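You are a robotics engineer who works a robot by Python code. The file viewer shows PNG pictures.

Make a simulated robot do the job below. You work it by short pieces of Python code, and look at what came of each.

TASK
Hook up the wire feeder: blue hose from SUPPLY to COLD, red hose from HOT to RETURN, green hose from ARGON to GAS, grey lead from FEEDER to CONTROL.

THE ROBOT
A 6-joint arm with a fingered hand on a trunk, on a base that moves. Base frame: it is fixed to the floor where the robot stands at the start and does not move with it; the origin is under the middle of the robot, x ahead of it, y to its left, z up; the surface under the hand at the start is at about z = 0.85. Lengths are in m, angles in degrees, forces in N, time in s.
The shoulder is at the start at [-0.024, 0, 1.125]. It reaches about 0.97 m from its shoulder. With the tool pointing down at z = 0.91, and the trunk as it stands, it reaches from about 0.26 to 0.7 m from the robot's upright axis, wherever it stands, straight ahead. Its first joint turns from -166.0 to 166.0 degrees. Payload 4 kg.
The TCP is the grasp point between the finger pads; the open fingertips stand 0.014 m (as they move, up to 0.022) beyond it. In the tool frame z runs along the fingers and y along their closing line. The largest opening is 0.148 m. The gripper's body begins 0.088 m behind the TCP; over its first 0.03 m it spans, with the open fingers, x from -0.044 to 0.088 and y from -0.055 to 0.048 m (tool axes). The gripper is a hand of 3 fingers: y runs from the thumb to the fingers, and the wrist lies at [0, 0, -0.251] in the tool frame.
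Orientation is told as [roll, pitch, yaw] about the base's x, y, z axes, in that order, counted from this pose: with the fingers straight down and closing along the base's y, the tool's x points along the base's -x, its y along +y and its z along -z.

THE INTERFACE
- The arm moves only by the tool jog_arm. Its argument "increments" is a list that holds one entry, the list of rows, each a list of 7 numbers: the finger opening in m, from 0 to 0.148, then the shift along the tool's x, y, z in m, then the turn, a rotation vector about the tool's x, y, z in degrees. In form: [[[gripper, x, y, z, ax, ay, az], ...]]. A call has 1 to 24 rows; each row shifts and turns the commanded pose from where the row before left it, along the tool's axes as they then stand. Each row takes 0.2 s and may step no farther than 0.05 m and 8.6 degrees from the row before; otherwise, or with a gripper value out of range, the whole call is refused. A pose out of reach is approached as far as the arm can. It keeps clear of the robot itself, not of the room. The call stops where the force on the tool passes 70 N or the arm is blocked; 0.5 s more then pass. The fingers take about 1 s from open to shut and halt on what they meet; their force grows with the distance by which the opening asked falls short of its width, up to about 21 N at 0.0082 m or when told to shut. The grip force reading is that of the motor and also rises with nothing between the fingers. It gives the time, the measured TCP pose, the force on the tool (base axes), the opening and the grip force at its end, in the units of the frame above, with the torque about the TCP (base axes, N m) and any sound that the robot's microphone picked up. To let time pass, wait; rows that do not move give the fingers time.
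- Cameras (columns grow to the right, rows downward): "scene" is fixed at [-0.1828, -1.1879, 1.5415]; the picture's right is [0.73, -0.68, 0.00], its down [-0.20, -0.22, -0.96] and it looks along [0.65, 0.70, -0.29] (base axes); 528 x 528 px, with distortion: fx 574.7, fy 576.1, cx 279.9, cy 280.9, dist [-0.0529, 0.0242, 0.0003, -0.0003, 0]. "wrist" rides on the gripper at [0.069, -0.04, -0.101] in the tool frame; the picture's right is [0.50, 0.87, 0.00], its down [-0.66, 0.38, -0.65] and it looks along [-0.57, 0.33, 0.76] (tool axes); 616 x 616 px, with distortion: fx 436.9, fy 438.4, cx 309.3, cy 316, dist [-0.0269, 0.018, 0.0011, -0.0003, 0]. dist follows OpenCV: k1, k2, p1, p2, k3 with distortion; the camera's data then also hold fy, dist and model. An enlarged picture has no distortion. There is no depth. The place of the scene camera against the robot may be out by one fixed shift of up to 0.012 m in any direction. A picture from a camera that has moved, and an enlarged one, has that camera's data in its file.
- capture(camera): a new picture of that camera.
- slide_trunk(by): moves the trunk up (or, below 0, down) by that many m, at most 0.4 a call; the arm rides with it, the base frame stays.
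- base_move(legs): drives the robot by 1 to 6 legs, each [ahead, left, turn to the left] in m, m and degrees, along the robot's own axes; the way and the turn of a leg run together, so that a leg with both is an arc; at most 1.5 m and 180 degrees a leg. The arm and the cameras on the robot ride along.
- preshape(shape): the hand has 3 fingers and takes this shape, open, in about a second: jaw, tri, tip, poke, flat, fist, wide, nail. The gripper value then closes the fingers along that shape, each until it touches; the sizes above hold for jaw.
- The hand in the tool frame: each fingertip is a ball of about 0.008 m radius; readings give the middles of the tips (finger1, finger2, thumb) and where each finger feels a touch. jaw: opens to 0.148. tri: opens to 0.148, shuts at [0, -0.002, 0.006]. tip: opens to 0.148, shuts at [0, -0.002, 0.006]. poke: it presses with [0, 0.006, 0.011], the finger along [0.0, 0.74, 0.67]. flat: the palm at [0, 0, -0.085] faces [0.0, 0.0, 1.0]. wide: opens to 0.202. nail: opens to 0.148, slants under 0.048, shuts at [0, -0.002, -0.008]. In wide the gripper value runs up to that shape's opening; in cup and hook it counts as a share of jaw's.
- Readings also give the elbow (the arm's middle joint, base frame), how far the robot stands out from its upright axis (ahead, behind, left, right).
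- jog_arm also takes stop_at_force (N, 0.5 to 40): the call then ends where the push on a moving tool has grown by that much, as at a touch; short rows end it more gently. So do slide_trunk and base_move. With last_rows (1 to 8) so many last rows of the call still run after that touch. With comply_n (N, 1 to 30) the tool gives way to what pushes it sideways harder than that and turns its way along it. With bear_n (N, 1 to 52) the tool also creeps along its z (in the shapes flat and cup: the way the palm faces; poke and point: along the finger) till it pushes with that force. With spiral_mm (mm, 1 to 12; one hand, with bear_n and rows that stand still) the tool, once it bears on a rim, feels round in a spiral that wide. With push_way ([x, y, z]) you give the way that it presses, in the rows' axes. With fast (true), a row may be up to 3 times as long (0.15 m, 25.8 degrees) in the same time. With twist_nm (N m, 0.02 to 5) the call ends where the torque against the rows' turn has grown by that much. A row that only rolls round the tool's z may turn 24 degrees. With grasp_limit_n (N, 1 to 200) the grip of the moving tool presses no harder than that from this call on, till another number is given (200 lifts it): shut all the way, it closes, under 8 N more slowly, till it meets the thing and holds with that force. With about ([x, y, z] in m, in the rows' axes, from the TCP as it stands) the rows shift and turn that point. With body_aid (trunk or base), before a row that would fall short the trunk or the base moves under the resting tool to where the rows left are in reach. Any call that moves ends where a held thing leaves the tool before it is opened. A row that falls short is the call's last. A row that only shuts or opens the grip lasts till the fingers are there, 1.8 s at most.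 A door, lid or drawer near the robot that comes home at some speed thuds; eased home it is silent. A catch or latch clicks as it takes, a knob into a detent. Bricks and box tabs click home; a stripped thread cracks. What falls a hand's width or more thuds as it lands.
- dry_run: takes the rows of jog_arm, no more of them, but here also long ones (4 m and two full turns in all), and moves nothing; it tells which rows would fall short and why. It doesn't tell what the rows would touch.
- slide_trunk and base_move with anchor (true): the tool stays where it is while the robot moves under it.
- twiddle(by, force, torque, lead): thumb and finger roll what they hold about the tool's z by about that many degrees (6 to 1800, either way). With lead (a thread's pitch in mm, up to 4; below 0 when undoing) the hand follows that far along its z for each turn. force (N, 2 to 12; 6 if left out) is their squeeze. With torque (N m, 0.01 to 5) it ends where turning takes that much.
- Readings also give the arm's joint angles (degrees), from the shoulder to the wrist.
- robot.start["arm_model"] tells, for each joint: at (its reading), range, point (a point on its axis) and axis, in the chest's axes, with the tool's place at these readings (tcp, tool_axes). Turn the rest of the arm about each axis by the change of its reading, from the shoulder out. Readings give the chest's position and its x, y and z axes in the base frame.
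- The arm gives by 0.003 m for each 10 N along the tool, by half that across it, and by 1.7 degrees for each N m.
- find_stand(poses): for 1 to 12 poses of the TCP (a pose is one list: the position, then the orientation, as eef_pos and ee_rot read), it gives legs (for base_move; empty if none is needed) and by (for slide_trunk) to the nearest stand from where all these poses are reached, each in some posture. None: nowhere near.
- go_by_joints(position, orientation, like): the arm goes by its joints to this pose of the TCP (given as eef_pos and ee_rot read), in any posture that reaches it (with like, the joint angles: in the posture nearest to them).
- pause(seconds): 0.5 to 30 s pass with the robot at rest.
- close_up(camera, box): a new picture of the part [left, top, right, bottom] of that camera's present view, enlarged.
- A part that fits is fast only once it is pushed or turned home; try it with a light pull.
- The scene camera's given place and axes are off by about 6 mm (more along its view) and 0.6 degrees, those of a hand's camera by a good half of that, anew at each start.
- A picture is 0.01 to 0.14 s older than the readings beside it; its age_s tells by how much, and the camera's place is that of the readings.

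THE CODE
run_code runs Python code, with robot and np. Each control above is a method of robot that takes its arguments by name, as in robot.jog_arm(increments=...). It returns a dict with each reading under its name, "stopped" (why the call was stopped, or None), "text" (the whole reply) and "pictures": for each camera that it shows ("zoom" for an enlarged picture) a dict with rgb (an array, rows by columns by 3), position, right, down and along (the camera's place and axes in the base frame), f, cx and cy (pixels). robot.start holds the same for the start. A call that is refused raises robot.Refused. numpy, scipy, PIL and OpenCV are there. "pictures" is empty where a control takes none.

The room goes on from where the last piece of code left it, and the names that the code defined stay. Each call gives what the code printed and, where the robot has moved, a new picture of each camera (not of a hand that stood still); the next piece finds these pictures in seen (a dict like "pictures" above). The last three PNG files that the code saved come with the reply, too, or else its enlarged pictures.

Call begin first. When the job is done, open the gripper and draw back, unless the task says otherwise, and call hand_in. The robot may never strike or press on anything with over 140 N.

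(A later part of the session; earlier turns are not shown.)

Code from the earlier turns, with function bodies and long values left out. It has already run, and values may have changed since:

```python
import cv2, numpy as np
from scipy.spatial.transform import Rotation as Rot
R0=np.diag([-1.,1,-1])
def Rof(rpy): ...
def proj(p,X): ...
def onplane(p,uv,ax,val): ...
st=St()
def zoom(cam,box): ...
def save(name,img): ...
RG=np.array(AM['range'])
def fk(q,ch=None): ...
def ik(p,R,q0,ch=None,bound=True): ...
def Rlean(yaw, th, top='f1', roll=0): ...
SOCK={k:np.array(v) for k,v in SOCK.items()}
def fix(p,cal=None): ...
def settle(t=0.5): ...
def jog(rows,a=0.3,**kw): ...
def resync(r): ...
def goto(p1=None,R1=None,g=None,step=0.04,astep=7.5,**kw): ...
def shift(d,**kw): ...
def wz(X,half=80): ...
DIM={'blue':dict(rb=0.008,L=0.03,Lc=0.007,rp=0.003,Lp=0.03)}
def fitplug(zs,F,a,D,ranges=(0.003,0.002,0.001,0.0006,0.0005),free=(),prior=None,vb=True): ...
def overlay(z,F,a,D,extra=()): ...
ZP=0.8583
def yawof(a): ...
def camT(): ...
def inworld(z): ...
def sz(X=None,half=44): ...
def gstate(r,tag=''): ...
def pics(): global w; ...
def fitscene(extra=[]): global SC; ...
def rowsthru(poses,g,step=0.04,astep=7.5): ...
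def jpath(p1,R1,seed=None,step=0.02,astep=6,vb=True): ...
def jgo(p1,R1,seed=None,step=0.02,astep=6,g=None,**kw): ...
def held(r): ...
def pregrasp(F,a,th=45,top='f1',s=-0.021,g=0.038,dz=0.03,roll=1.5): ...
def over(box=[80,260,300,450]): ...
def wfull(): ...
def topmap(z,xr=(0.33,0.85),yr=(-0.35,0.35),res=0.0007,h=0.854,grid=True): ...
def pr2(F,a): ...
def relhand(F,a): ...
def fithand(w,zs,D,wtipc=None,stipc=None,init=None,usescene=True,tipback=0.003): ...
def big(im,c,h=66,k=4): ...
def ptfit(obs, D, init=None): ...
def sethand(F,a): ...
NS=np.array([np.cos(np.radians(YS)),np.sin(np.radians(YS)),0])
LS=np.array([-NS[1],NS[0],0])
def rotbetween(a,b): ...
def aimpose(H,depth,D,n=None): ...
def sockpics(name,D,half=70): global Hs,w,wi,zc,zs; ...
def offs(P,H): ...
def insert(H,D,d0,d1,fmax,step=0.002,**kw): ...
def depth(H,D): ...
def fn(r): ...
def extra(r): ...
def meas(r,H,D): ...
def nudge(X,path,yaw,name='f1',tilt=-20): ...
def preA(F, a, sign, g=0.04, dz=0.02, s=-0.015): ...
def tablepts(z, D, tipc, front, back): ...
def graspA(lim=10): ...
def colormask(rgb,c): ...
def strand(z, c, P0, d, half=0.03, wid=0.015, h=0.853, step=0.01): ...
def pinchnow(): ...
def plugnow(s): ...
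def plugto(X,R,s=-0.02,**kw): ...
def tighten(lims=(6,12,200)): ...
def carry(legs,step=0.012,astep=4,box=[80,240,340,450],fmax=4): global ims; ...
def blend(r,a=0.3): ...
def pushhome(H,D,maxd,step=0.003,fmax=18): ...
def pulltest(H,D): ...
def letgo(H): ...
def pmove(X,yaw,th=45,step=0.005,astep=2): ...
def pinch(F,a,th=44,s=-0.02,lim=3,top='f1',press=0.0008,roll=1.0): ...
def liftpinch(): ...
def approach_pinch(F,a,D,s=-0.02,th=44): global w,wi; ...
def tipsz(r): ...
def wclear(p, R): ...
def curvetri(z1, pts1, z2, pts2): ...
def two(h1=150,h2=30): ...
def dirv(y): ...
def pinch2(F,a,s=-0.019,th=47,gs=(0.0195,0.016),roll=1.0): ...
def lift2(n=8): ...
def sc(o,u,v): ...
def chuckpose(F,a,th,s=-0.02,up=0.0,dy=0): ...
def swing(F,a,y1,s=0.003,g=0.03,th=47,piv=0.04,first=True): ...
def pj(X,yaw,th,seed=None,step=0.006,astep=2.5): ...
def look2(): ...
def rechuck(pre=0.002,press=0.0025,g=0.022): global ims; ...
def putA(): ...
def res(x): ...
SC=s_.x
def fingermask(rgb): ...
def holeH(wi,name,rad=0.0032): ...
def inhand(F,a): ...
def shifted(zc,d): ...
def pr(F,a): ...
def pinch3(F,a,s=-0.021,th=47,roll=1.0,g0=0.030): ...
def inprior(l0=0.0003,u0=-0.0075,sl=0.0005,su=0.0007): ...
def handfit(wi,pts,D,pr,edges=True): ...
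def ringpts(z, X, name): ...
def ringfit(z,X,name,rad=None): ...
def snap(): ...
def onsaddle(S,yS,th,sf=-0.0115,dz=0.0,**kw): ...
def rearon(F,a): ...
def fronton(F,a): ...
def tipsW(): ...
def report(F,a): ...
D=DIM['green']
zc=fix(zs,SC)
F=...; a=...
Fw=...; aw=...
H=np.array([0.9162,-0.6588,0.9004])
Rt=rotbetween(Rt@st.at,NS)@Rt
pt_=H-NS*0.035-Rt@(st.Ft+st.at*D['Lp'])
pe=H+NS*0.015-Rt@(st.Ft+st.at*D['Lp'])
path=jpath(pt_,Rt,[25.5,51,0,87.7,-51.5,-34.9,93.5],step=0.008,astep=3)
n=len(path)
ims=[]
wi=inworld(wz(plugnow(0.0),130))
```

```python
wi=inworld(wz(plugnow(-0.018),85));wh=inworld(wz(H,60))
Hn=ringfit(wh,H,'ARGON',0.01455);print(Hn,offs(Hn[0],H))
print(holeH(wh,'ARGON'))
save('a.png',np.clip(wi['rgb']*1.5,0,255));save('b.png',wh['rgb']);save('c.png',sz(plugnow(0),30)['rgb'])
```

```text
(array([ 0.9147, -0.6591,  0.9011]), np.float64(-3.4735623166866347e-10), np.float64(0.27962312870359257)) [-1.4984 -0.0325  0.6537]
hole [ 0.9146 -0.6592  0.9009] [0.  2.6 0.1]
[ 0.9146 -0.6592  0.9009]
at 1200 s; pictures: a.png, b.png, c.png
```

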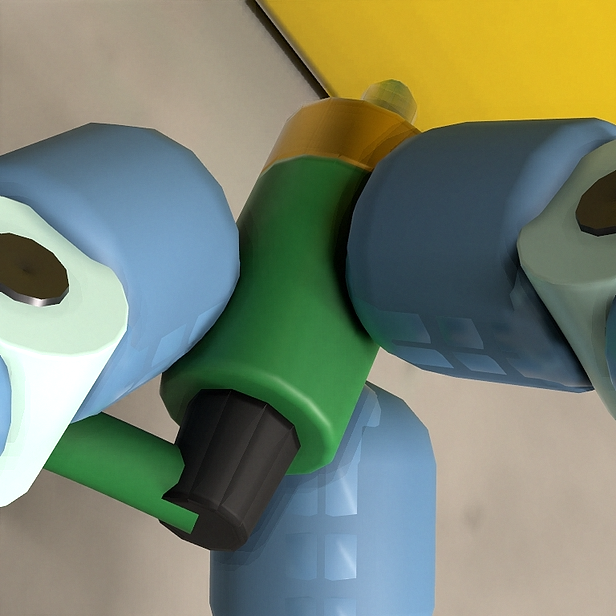

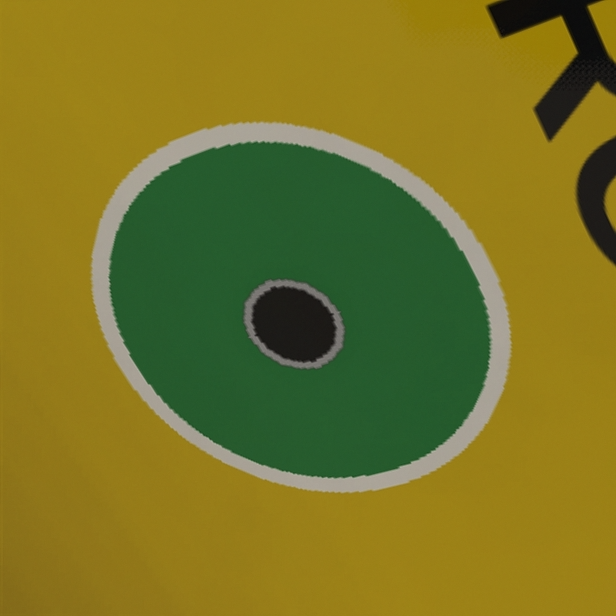

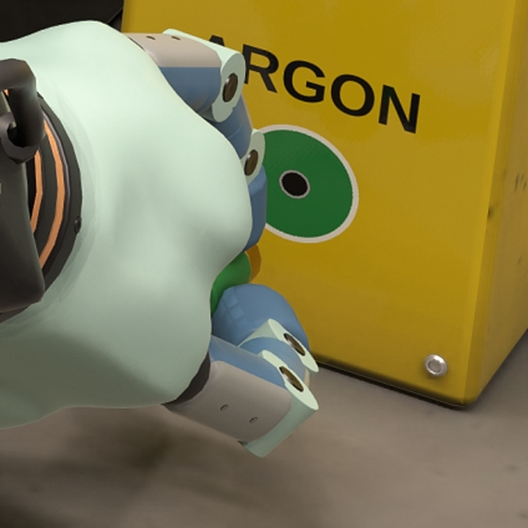

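```python
H=np.array([0.9147,-0.6591,0.9010])
F,a=handfit(wi,[(0.0075,(390,106),0.0003),(-0.03,(248,416),0.0006),(-0.040,(205,519),0.0005)],D,inprior(0.0,-0.0028,0.0005,0.0007))
save('a.png',overlay(wi,F,a,D))
p,R=aimpose(H,-0.008,D);print(ik(p,R,st.r['joint angles']))
r=goto(p,R,step=0.004,astep=2);r=settle();gstate(r)
wi=inworld(wz(plugnow(-0.010),110));save('b.png',np.clip(overlay(wi,plugnow(0),st.cR@st.at,D,[H])*1.4,0,255))
save('c.png',sz(plugnow(0),30)['rgb'])
print(ringfit(wi,H,'ARGON',0.01455))
```

```text
centroid s -21.6, axis offset lat 0.2 up -2.5 mm, lean 63.4 side -4.7
F [ 0.872  -0.6673  0.8993] yaw 8.8 pitch -2.4 inl 40/44 {}
centroid s -21.4, axis offset lat 0.0 up -2.5 mm, lean 62.5 side -4.9
[ 0.   0.4  0.5 -0.5 -0.4  0.5 -0.9 -0.2]
(array([ 24.7,  54. ,   0. ,  82.2, -52.9, -35.7,  95.5]), 0.0)
 t1202.5 gap 0.0127 F 4.6 tips(u,l,z) [[13.2, -1.2, 5.0], [-5.3, 13.4, 5.8], [-7.4, -13.5, 6.7]] touch [[-5.4, 1.0, 2.8], [0.9, -6.2, -0.8], [2.0, 6.1, -0.7]] ft [-0.8, 0.4, -0.4] 
(array([ 0.916 , -0.6591,  0.9006]), np.float64(-1.7811806839575575e-09), np.float64(0.5371055427895541))
at 1203 s; pictures: scene, wrist, a.png, b.png, c.png
```

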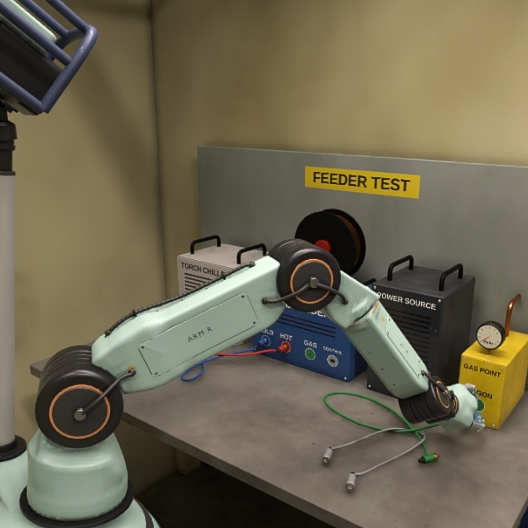

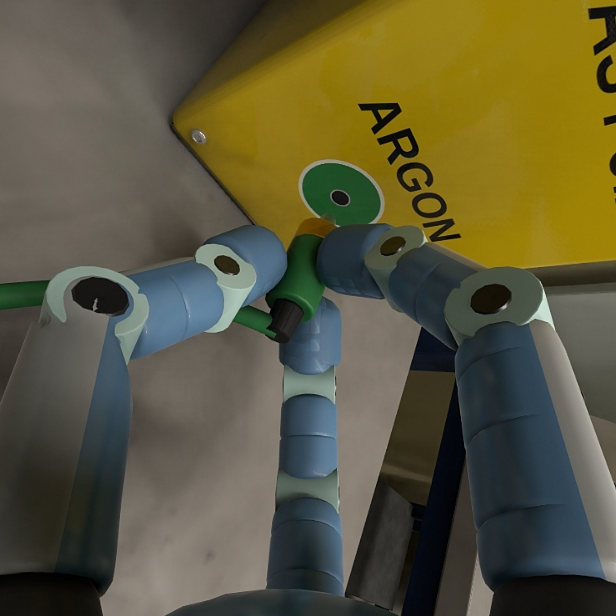

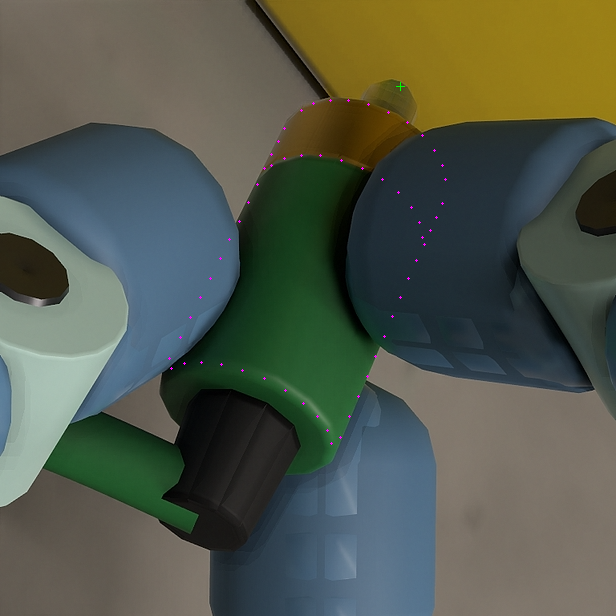

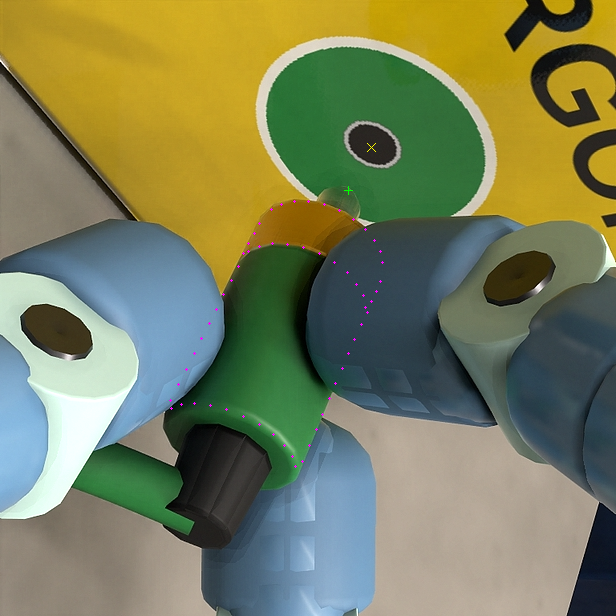

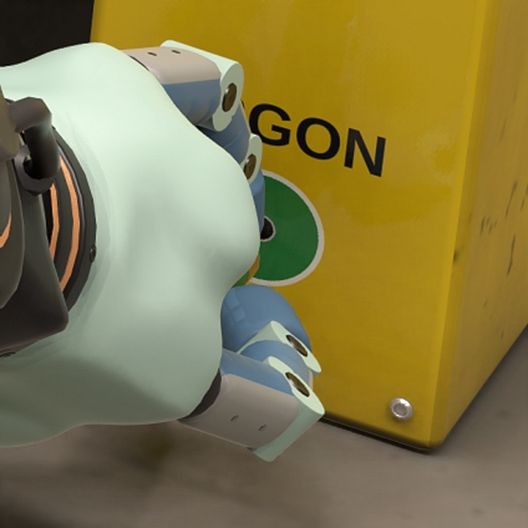

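```python
H=np.array([0.9153,-0.6591,0.9008])
r=insert(H,D,-0.004,0.006,3,step=0.0015)
r=settle();print(meas(r,H,D),fn(r))
wi=inworld(wz(plugnow(-0.010),110));save('b.png',np.clip(overlay(wi,plugnow(0),st.cR@st.at,D,[H])*1.4,0,255))
```

```text
STOPPED stopped in row 7: the force on the tool changed by as much as was asked; the commanded pose now lies on the row's line, as far along as the tool got
 t1205.7 gap 0.0127 F 6.6 tips(u,l,z) [[11.8, -0.5, 5.2], [-5.6, 12.3, 6.0], [-7.4, -13.5, 6.7]] touch [[-4.1, 0.4, 1.2], [1.5, -5.2, -0.9], [2.2, 6.6, -0.7]] ft [-0.3, -0.9, 0.1] stopped in row 7: the force on the tool changed by as much as was asked; the commanded pose now lies on the row's line, as far along as the tool got
tip depth/lat/up [ 3.5071 -1.6636  0.2818] force n,l,z [-0.5 -0.8  0.1] None
[ 3.5 -1.7  0.2] [-1.4 -0.4  0. ]
at 1206 s; pictures: scene, wrist, b.png
```

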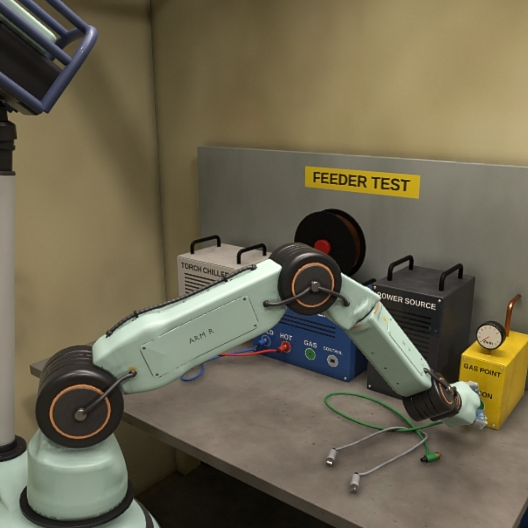

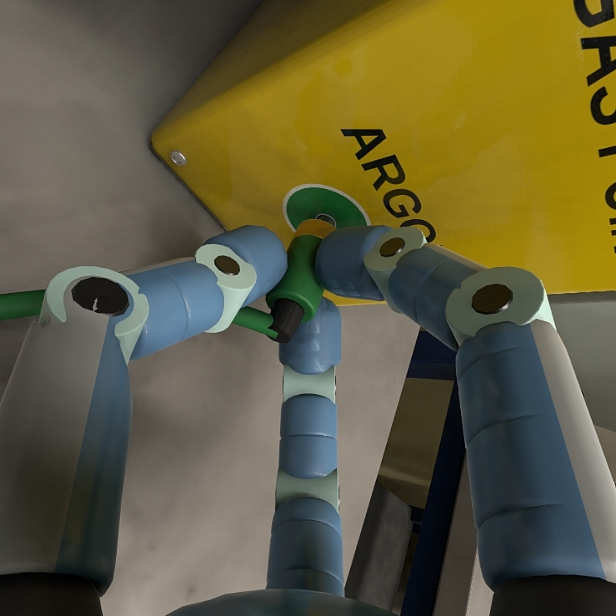

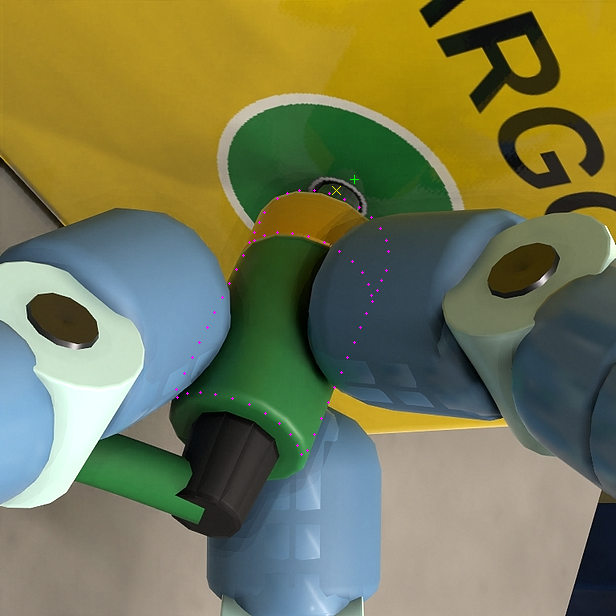

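```python
r=shift(NS*0.0005+LS*0.0007,step=0.0003,grasp_limit_n=12,a=0);gstate(r);print(meas(r,H,D),fn(r))
r=shift(NS*0.0005,step=0.0002,grasp_limit_n=200,a=0);gstate(r);print(meas(r,H,D),fn(r))
if held(r):
    sn=pushhome(H,D,0.018,step=0.002)
r=settle();print(meas(r,H,D),fn(r))
wi=inworld(wz(plugnow(-0.016),110));save('b.png',np.clip(overlay(wi,plugnow(0),st.cR@st.at,D,[H])*1.4,0,255))
save('c.png',sz(H,30)['rgb'])
```

```text
t1206.8 gap 0.0129 F 7.8 tips(u,l,z) [[12.1, -0.6, 4.6], [-5.3, 13.1, 6.9], [-6.7, -12.2, 6.0]] touch [[-4.2, 0.7, 2.4], [1.6, -4.7, -1.9], [1.2, 4.9, -1.4]] ft [-2.5, -0.7, -0.7] 
[ 3.6 -1.4  0.3] [-2.6 -0.2 -0.7]
 t1207.8 gap 0.0121 F 20.7 tips(u,l,z) [[12.1, -0.8, 4.2], [-4.0, 13.3, 6.4], [-6.3, -11.4, 5.1]] touch [[-4.1, 0.5, 4.2], [0.7, -5.8, -1.5], [1.1, 4.3, 0.4]] ft [-1.4, -1.6, 1.1] 
[4.4 0.1 1.4] [-1.7 -1.3  1.1]
[ 6.5 -1.   0.3] [4.9 0.  1.3] [-3.4 -1.4  3. ] 20.8 []
[ 8.5 -1.   0.3] [5.2 0.9 0.6] [-5.4 -1.4  2.5] 20.9 []
[10.5 -1.   0.3] [7.5 0.4 0.5] [-8.1  0.   2.8] 20.4 []
[12.5 -1.   0.3] [8.  1.  0.4] [-10.4  -0.3   4.1] 21.4 []
[14.5 -1.   0.3] [ 8.8 -1.4  1.4] [-14.9   0.8   3.2] 21.1 []
[16.5 -1.   0.3] [11.5 -1.3  0.7] [-13.    0.6   2.5] 21.5 []
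[18.5 -1.   0.3] [12.5 -0.5  1.5] [-12.6   0.7   2.3] 21.1 ['heard: snap']
 t1212.7 gap 0.0127 F 21.1 tips(u,l,z) [[11.4, -0.4, 4.3], [-4.8, 13.4, 6.0], [-6.2, -11.4, 6.7]] touch [[-3.0, 0.1, 5.0], [1.4, -5.9, -0.6], [1.1, 4.2, -1.6]] ft [-12.5, -1.5, 2.3] 
[12.5 -0.5  1.5] [-13.7   0.5   3.5]
at 1213 s; pictures: scene, wrist, b.png, c.png
```

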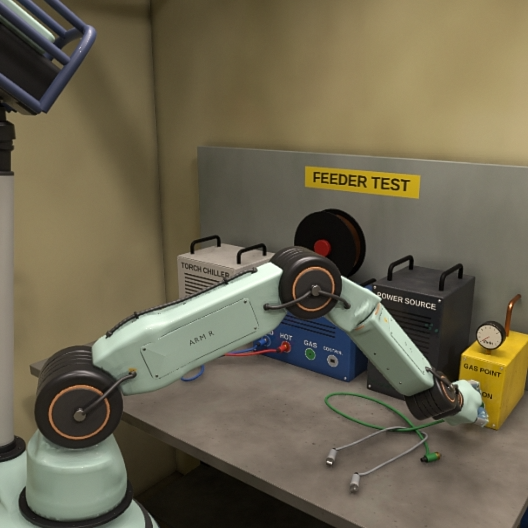

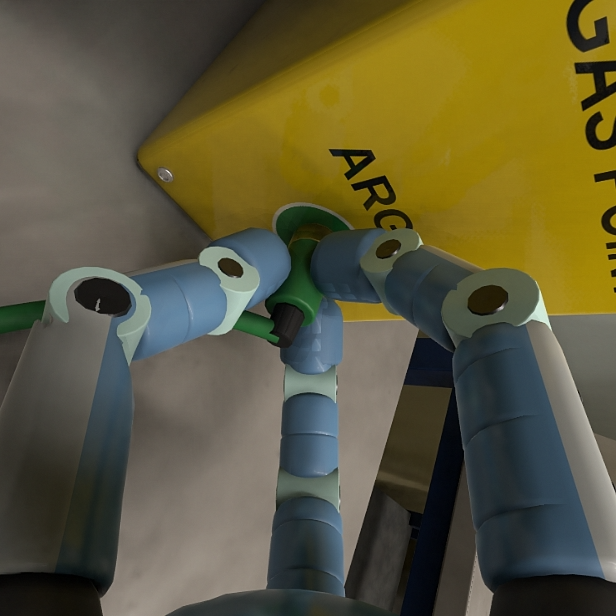

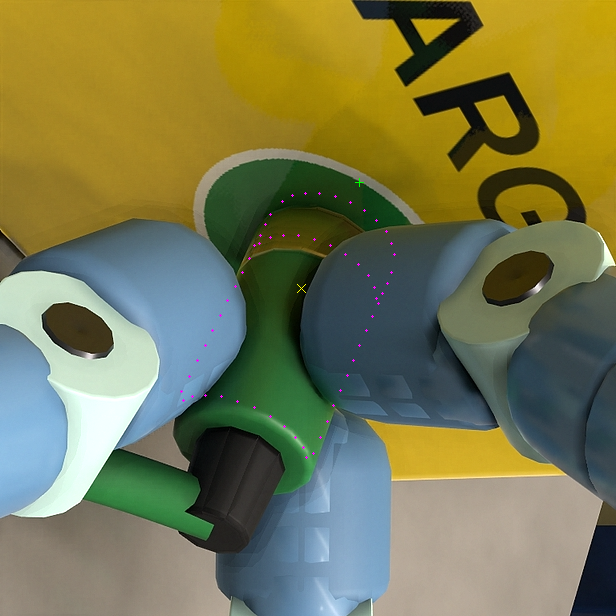

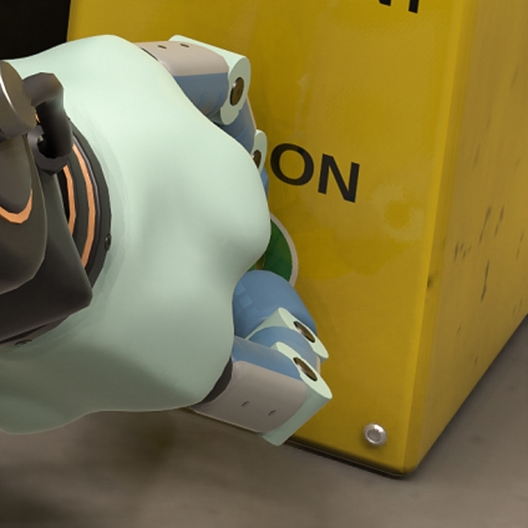

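```python
pulltest(H,D)
r=letgo(H)
wi=inworld(wz(H-NS*0.02,130));save('a.png',np.clip(wi['rgb']*1.3,0,255))
print(r['joint angles'],st.cp)
```

```text
[16.5 -1.   0.3] [12.4 -0.5  1.4] [-9.4 -1.4  2.7] []
[14.5 -1.   0.3] [12.2 -0.5  1.3] [-5.6 -1.2  2.6] []
[12.5 -1.   0.3] [11.7 -0.6 -0.4] [-1.6 -1.4 -0.1] []
[10.5 -1.   0.3] [11.4 -0.5 -0.4] [ 1.7 -3.8  0.3] []
[ 8.5 -1.   0.3] [11.3 -0.2 -0.5] [ 4.3 -3.3  0.8] []
 t1218.3 gap 0.0359 F 0.1 tips(u,l,z) [[26.6, 0.6, 6.3], [-13.3, 23.2, 6.0], [-13.2, -22.5, 5.9]] touch [None, None, None] ft [-0.2, 0.4, 0.2] 
crop origin 148 165 scale 3
 t1223.1 gap 0.0356 F 0.0 tips(u,l,z) [[26.6, 0.6, 6.3], [-13.3, 23.2, 6.0], [-13.2, -22.5, 5.9]] touch [None, None, None] ft [0.4, 0.3, -0.1] 
[24.8, 48.0, 0.0, 83.1, -59.0, -33.1, 102.8] [ 0.8779 -0.6651  0.9649]
at 1223 s; pictures: scene, wrist, b.png, a.png
```

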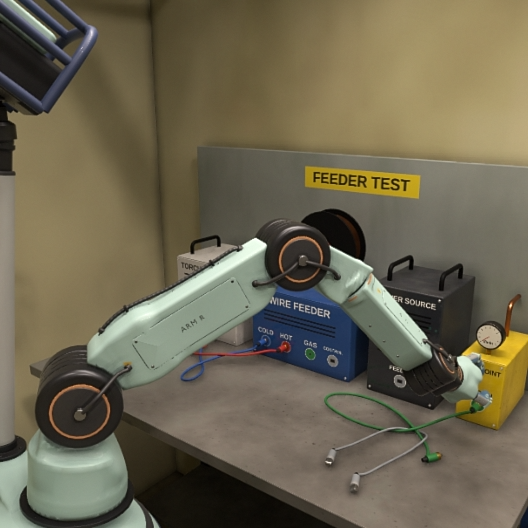

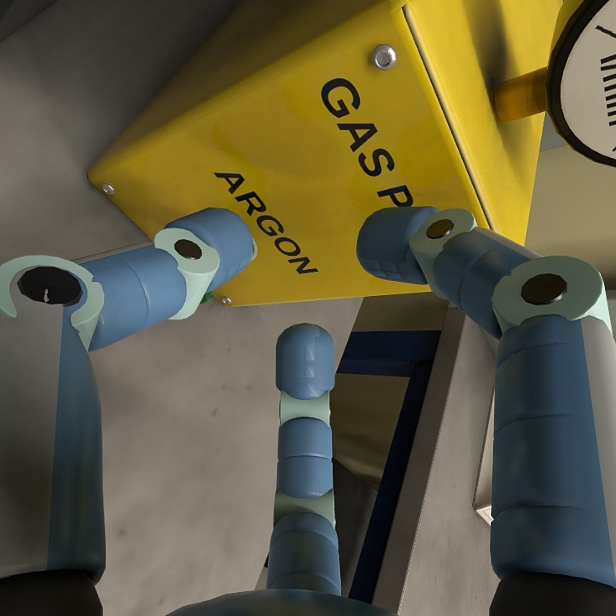

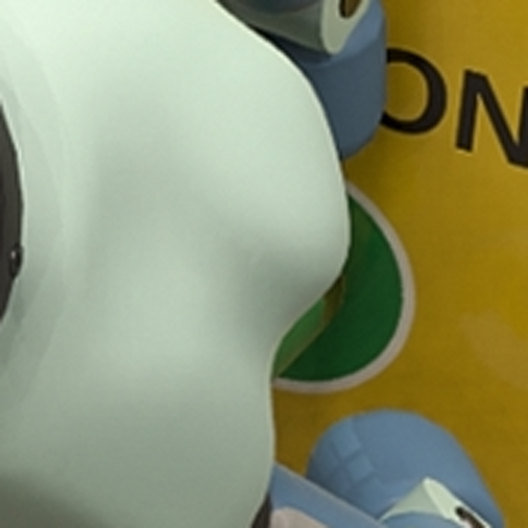

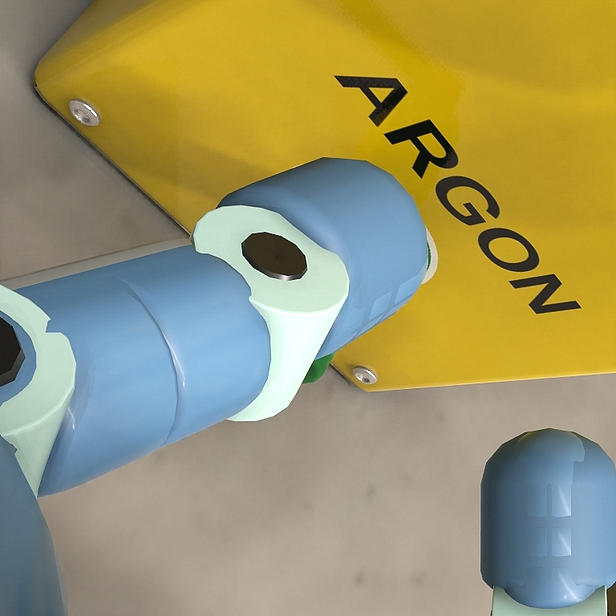

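```python
r=shift(-NS*0.05+[0,0,0.03],step=0.02)
az=lambda p:np.degrees(np.arctan2(p[1]+0.444,p[0]-0.122))
P=np.array([0.74,-0.56,1.03])
r=jgo(P,Rlean(az(P),45,'f1'),None,step=0.03,astep=7,g=0.148);print(r['joint angles'])
r=settle()
wf=wfull()
save('a.png',topmap(wf,(0.5,0.98),(-0.8,-0.2),0.0008))
save('b.png',zoom('scene',[290,330,528,528-0])['rgb'])
save('c.png',sz(H,30)['rgb'])
```

```text
q [ 27.9  40.3   0.   93.8 -58.9 -36.5 100.2] -> [ 11.5  18.7   0.  113.4 -18.   -4.7  78.6] err 0.0 dev 0.026 n 5
[11.6, 18.8, 0.0, 113.2, -21.0, -4.6, 81.4]
at 1226 s; pictures: scene, wrist, a.png, b.png, c.png
```

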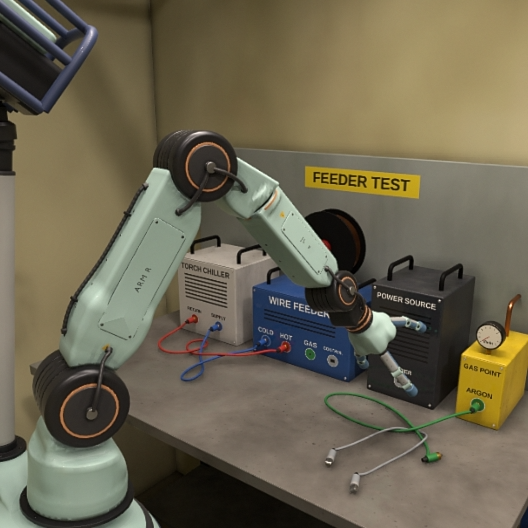

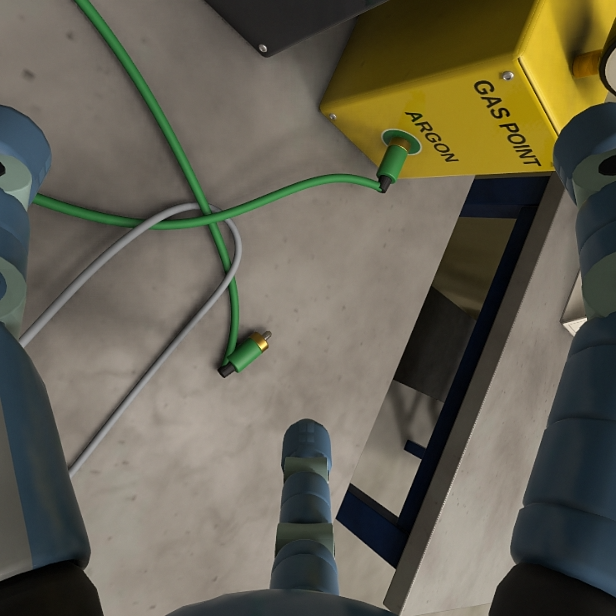

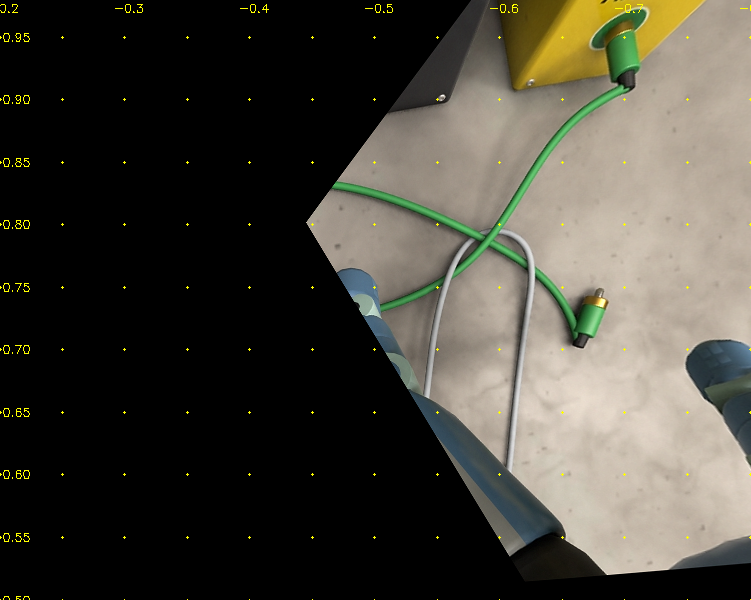

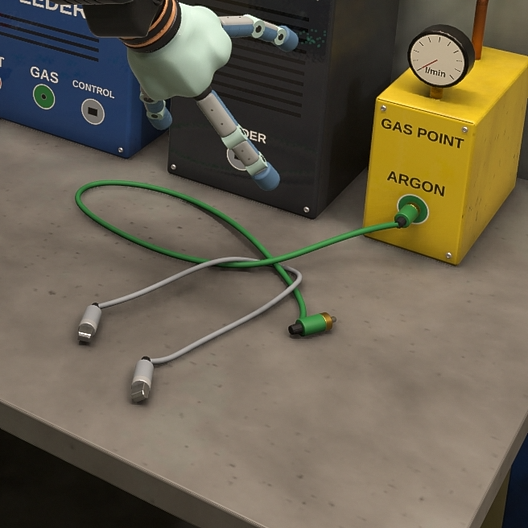

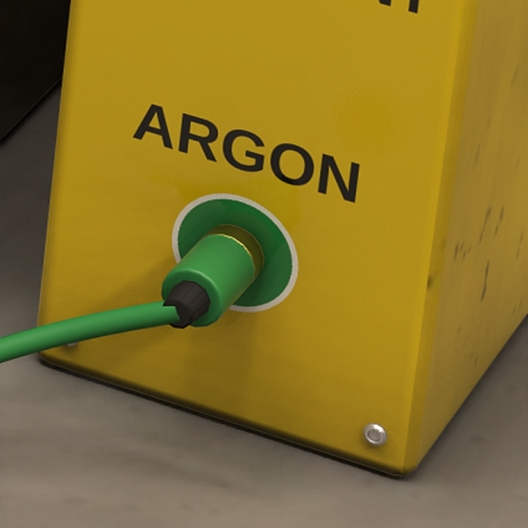

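```python
zx=inworld(wz(np.array([0.78,-0.59,0.856]),70));save('a.png',np.clip(zx['rgb']*1.3,0,255))
zs=zoom('scene',[290,330,528,528]);zc=fix(zs,SC)
print(zs['rgb'].shape)
GL=onplane(zc,(89,322),2,ZP);GR=onplane(zc,(142,380),2,ZP);print(GL,GR)
P=np.array([0.56,-0.60,1.0])
r=jgo(P,Rlean(az(P),15,'f1'),[10,20,0,110,0,25,60],step=0.03,astep=7,g=0.148);print(r['joint angles'])
r=settle();wf=wfull()
save('b.png',topmap(wf,(0.4,0.9),(-0.8,-0.35),0.0008))
```

```text
(528, 528, 3)
[ 0.5752 -0.5302  0.8583] [ 0.5456 -0.6178  0.8583]
q [ 11.5  18.7   0.  113.4 -18.1  -4.7  78.7] -> [ 21.1   9.3   0.  121.8   6.4  27.   53.9] err 0.0 dev 0.023 n 7
[11.7, 17.1, 0.0, 114.6, -15.6, -0.4, 76.9]
at 1227 s; pictures: scene, wrist, a.png, b.png
```

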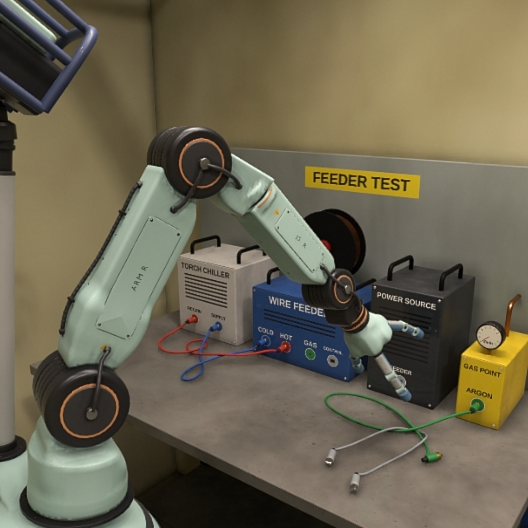

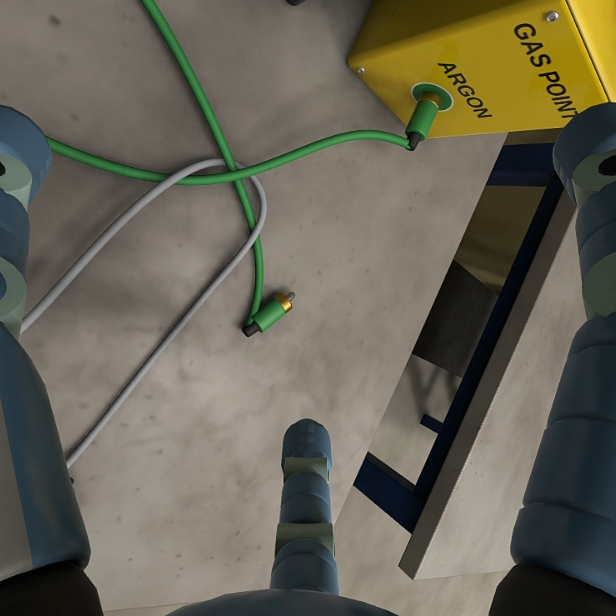

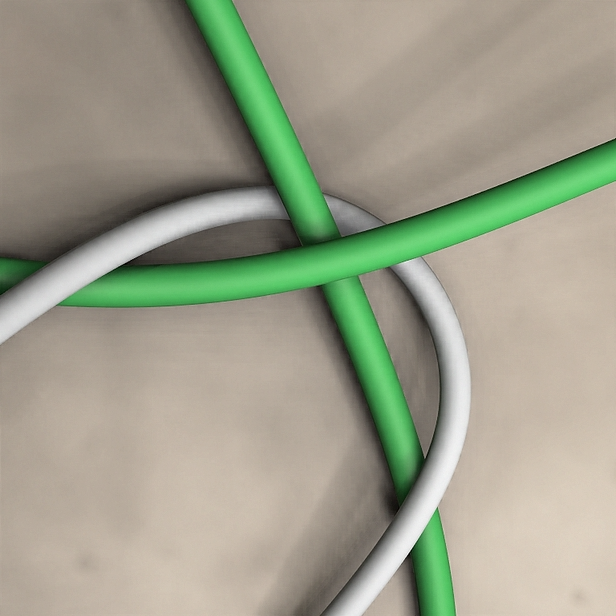

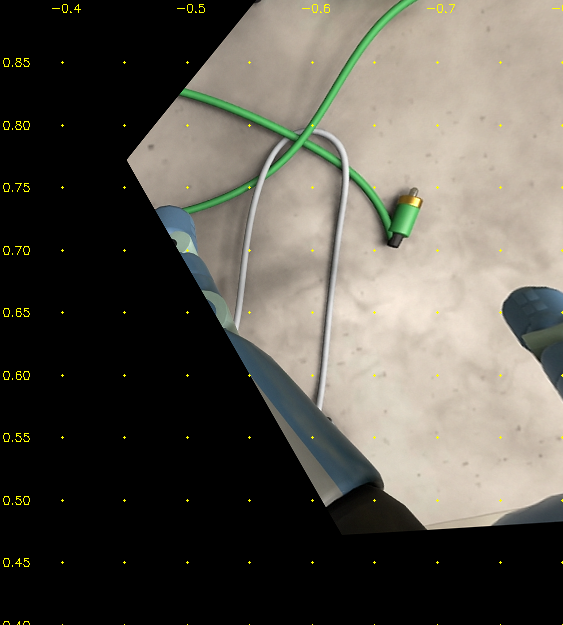

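```python
print(r['text'][:600]); print(st.cp,r['eef_pos']); resync(r)
print(st.r['joint angles'])
q=np.array(st.r['joint angles'],float)
qs=[]
q1=q.copy();q1[4]=0;q1[6]=q[6]+q[4];q1[5]=-8
q2=q1.copy();q2[5]=20
for qq in (q1,q2):print(fk(qq)[0])
```

```text
clock: 1227.5
eef_pos: [0.7196, -0.5648, 1.0277]
ee_rot: [24.3, 34.6, -154.4]
ft_force: [-0.1, 0.1, -0.4]
mean force: [-0.02, 0.07, 0.13]
wrist_torque: [-0.02, -0.02, -0.02]
finger_gap: 0.1479
gripper_force: 0.0
shape: jaw
fingertips: [[0.0713, 0.0411, 0.0063], [-0.0713, 0.0412, 0.0063], [-0.0003, -0.0811, 0.0064]]
joint angles: [11.7, 17.1, 0.0, 114.5, -15.6, -0.4, 76.9]
elbow: [0.3109, -0.4711, 1.4497]
trunk travel left (down, up): [-0.276, 0.041]
robot x, y, heading: [0.1458, -0.444, 0.4]
stands out: [0.65, 0.277, 0.343, 0.26]
chest position: [0.0923, -0.4418, 1.1297]
chest axes: [[0.9914, 
[ 0.7195 -0.5649  1.0278] [0.7196, -0.5648, 1.0277]
[11.7, 17.1, 0.0, 114.5, -15.6, -0.4, 76.9]
[ 0.7436 -0.5693  1.0508]
[ 0.6459 -0.5514  0.9812]
at 1227 s; pictures: none, as the robot has not moved
```

```python
def rpy(R): return Rot.from_matrix(R@R0.T).as_euler('xyz',degrees=True)
def gj(P,R,seed):
    q,e=ik(np.array(P,float),R,seed);print('ik',q,e);assert e<3
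    r=robot.go_by_joints(position=[float(x) for x in P],orientation=[float(x) for x in rpy(R)],like=[float(x) for x in q]);resync(r);print(r['joint angles'],r['stopped']);return r
P=np.array([0.52,-0.60,0.99])
r=gj(P,Rlean(az(P),12,'f1'),[20,9,0,122,0,27,54])
r=settle();wf=wfull()
save('b.png',topmap(wf,(0.4,0.9),(-0.8,-0.35),0.0008))
zL=inworld(wz(GL,60));zR=inworld(wz(GR,60));save('a.png',zL['rgb']);save('c.png',zR['rgb'])
```

```text
ik [ 22.9   7.2   0.  126.7   6.8  27.3  53.4] 0.0
[23.0, 7.3, 0.0, 126.9, 7.3, 26.7, 52.7] None
at 1229 s; pictures: scene, wrist, b.png, a.png, c.png
```

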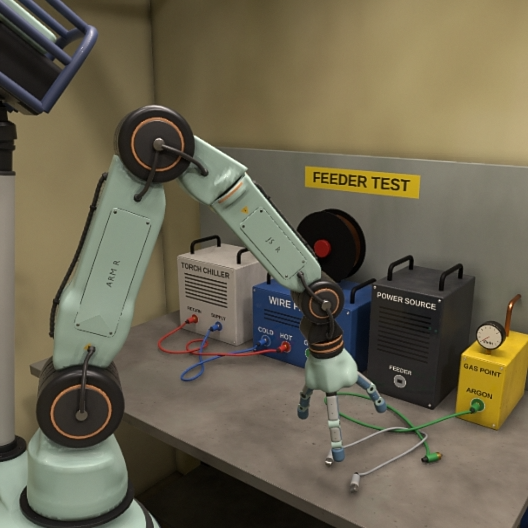

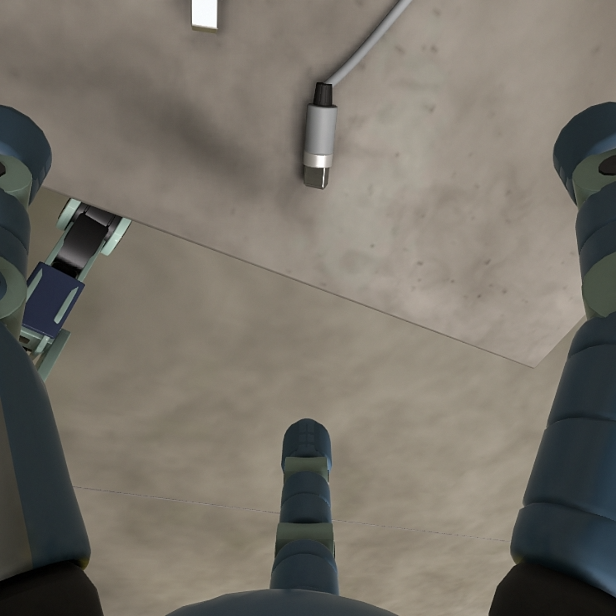

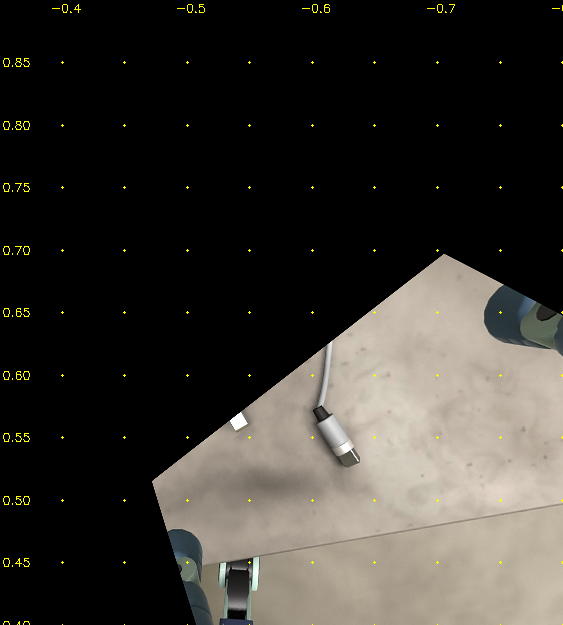

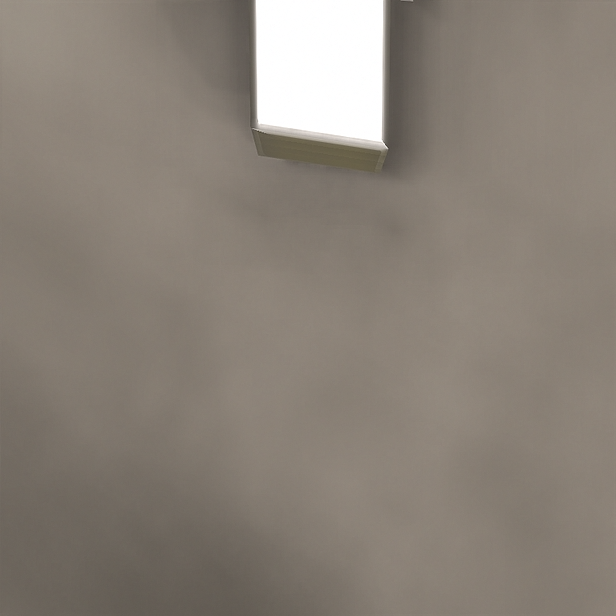

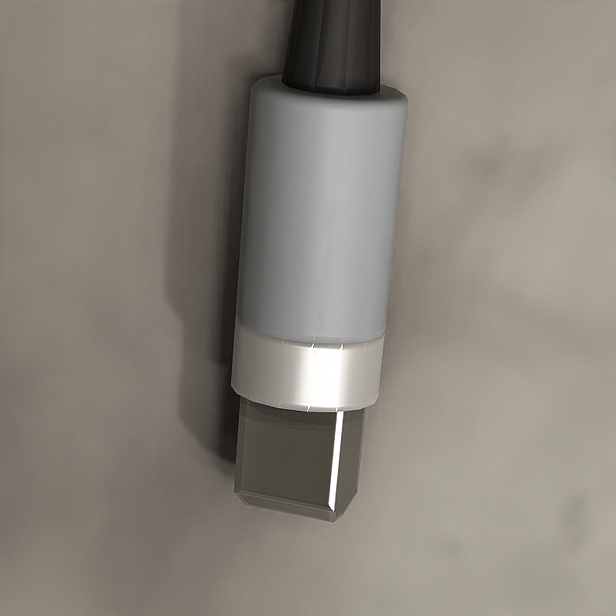

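```python
for uv in [(247,95),(408,105),(231,385),(379,398),(329,88),(305,398),(296,512)]:print(uv,onplane(zR,uv,2,0.8575))
zR1=zR
P=np.array([0.58,-0.56,0.975])
r=jgo(P,Rlean(az(P),15,'f1'),None,step=0.03,astep=7);r=settle();print(r['joint angles'])
wf=wfull()
save('b.png',topmap(wf,(0.4,0.9),(-0.8,-0.35),0.0008))
zL=inworld(wz(GL+[0.005,0,0],75));zR=inworld(wz(GR,75));save('a.png',zL['rgb']);save('c.png',zR['rgb'])
```

```text
(247, 95) [ 0.56   -0.6015  0.8575]
(408, 105) [ 0.5692 -0.6157  0.8575]
(231, 385) [ 0.5362 -0.6175  0.8575]
(379, 398) [ 0.5445 -0.632   0.8575]
(329, 88) [ 0.5655 -0.608   0.8575]
(305, 398) [ 0.5398 -0.6252  0.8575]
(296, 512) [ 0.5293 -0.6321  0.8575]
q [ 23.1   7.1   0.  126.9   7.2  26.9  52.8] -> [ 15.3  12.7   0.  121.6   5.3  23.4  54.9] err 0.0 dev 0.002 n 3
[15.1, 13.1, 0.0, 121.5, 4.7, 23.5, 55.9]
at 1231 s; pictures: scene, wrist, b.png, a.png, c.png
```

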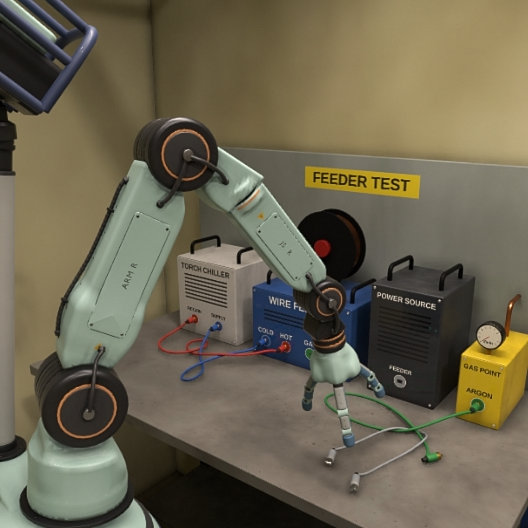

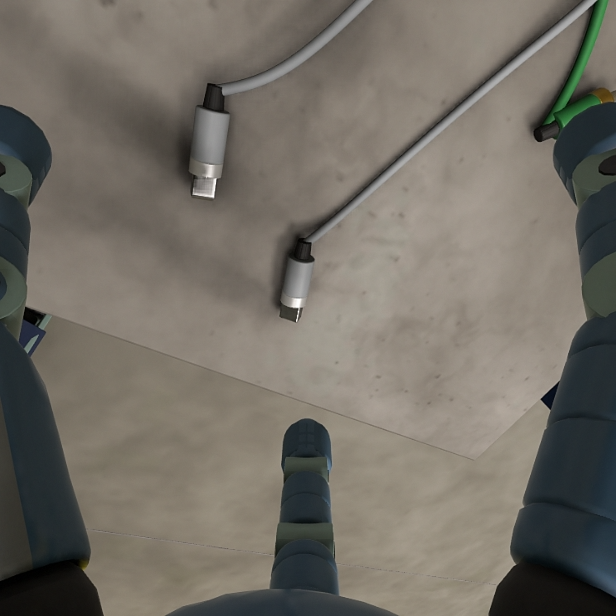

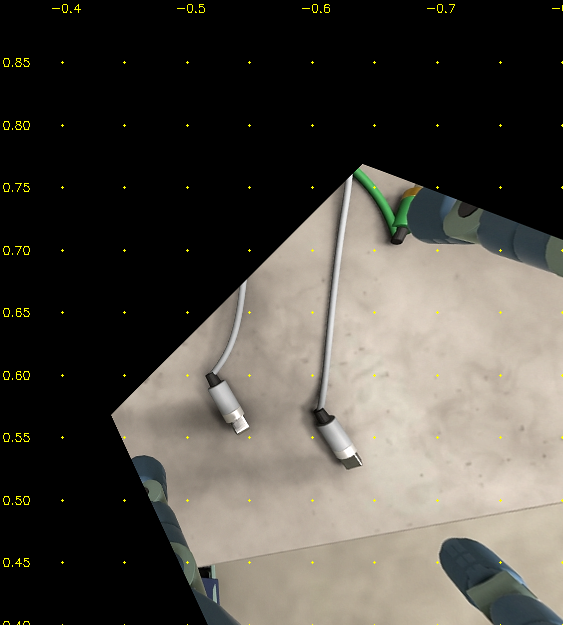

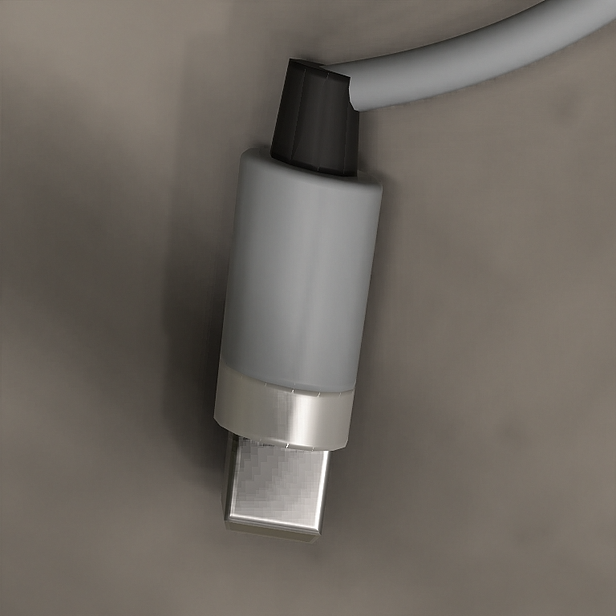

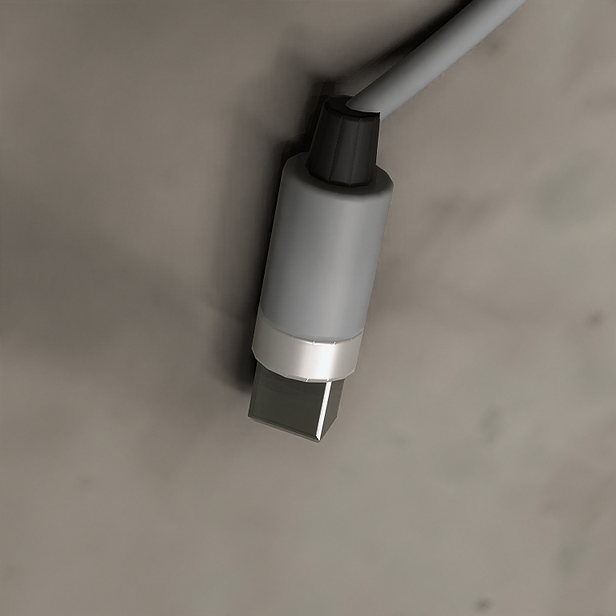

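```python
DIM['grey']={'rb':0.008,'L':0.03,'Lc':0.007,'rp':0,'Lp':0.013};DG=DIM['grey']
flat=lambda F,a:[(F[2]-ZP)/0.0002,a[2]/0.01]
FL,aL=tablepts(zL,DG,(274,505),(281,430),(313,165))
FL,aL,_=fitplug([zL],FL,aL,DG,ranges=(0.002,0.001,0.0006),prior=flat)
FR,aR=tablepts(zR,DG,(291,415),(302,356),(339,180))
FR,aR,_=fitplug([zR,zR1],FR,aR,DG,ranges=(0.002,0.001,0.0006),prior=flat)
save('a.png',np.hstack([overlay(zL,FL,aL,DG),overlay(zR,FR,aR,DG)]))
for sg in (1,-1):
    p,R=preA(FL,aL,sg);print(sg,p,yawof(R[:,0]),ik(p,R,st.r['joint angles']))
print(RG)
```

```text
F [ 0.5674 -0.5372  0.8583] yaw -149.4 len 0.0397 0.0303
F [ 0.567  -0.5373  0.8584] yaw -149.9 pitch 2.4 inl 61/67 {}
F [ 0.5389 -0.6247  0.8583] yaw -147.1 len 0.0398 0.0292
F [ 0.5402 -0.6234  0.8605] yaw -146.7 pitch 1.1 inl 82/126 {}
1 [ 0.5777 -0.5259  0.8843] -149.9277359596346 (array([ 16.2,  25.2,   0. , 125.6,  51.9,  14.2, 172. ]), 50.1)
-1 [ 0.5822 -0.5336  0.8843] 30.072264040365457 (array([ 11.6,  28.7,   0. , 111.4,   2.8,  32.6,  46.2]), 0.0)
[[-164.  164.]
 [ -84.  118.]
 [   0.    0.]
 [   2.  147.]
 [-164.  164.]
 [-115.  115.]
 [-172.  172.]]
at 1231 s; pictures: a.png
```

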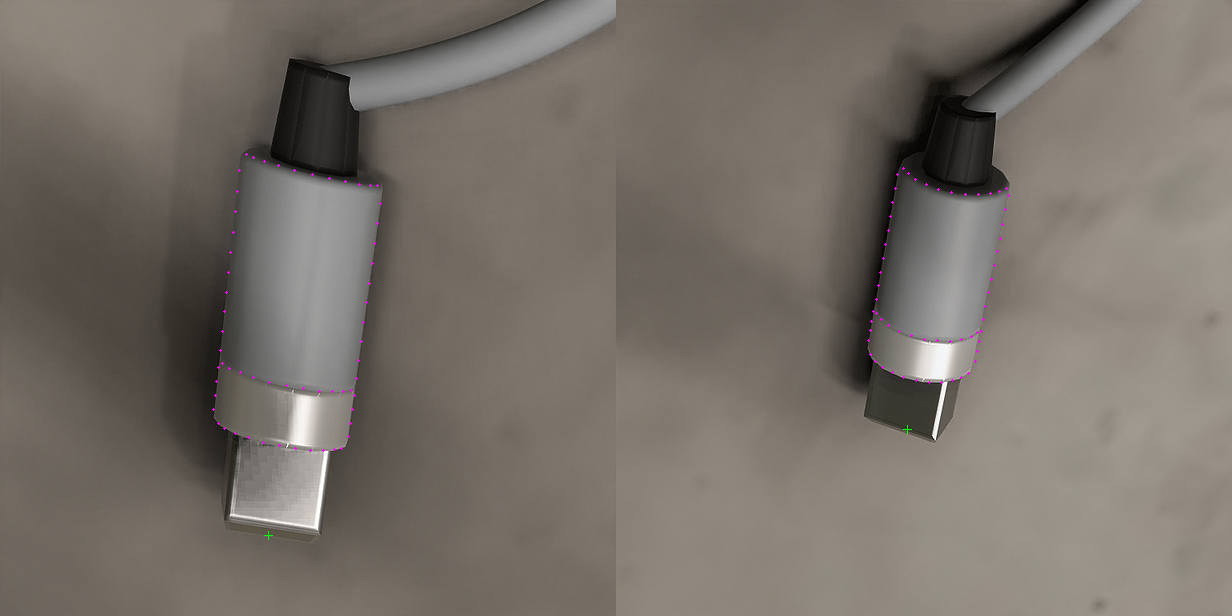

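```python
p,R=preA(FL,aL,-1,dz=0.03)
r=jgo(p+[0,0,0.03],R,None,step=0.03,astep=7,g=0.04)
r=goto(p,R,step=0.015);r=settle();gstate(r);print(r['joint angles'])
for yaw,X in ((170,(0.64,-0.40,0.91)),(120,(0.66,-0.25,0.92)),(110,(0.58,-0.05,0.92))):print(ik(np.array(X),Rof([0,0,yaw]),r['joint angles']))
z=inworld(wz(FL-aL*0.012,110));F_,a_,_=fitplug([dict(z,mask=fingermask(z['rgb']))],FL,aL,DG,ranges=(0.002,0.001,0.0006),prior=flat)
save('a.png',overlay(z,F_,a_,DG))
```

```text
q [ 15.2  12.8   0.  121.5   5.   23.6  55.3] -> [ 11.7  24.1   0.  110.8   2.5  37.7  46.5] err 0.0 dev 0.002 n 3
 t1233.5 gap 0.0397 F 0.2 tips(u,l,z) [[-14.5, 23.8, 6.7], [-13.9, -23.5, 5.5], [28.4, 1.2, 5.3]] touch [None, None, None] ft [0.2, 0.1, 0.3] 
[11.6, 27.8, 0.0, 111.1, 3.0, 33.8, 46.2]
(array([ -4.5,  31. ,   0. , 100.2,  -0.9,  41.3, 105.3]), 0.0)
(array([-19.8,  36.6,   0. ,  87.5,  -3.3,  48.8, 172. ]), 0.1)
(array([-33.7,  38.4,   0. ,  88.6,  16.4,  41.9, 172. ]), 57.7)
F [ 0.5658 -0.5368  0.8592] yaw -150.5 pitch 2.1 inl 58/66 {}
at 1234 s; pictures: scene, wrist, a.png
```

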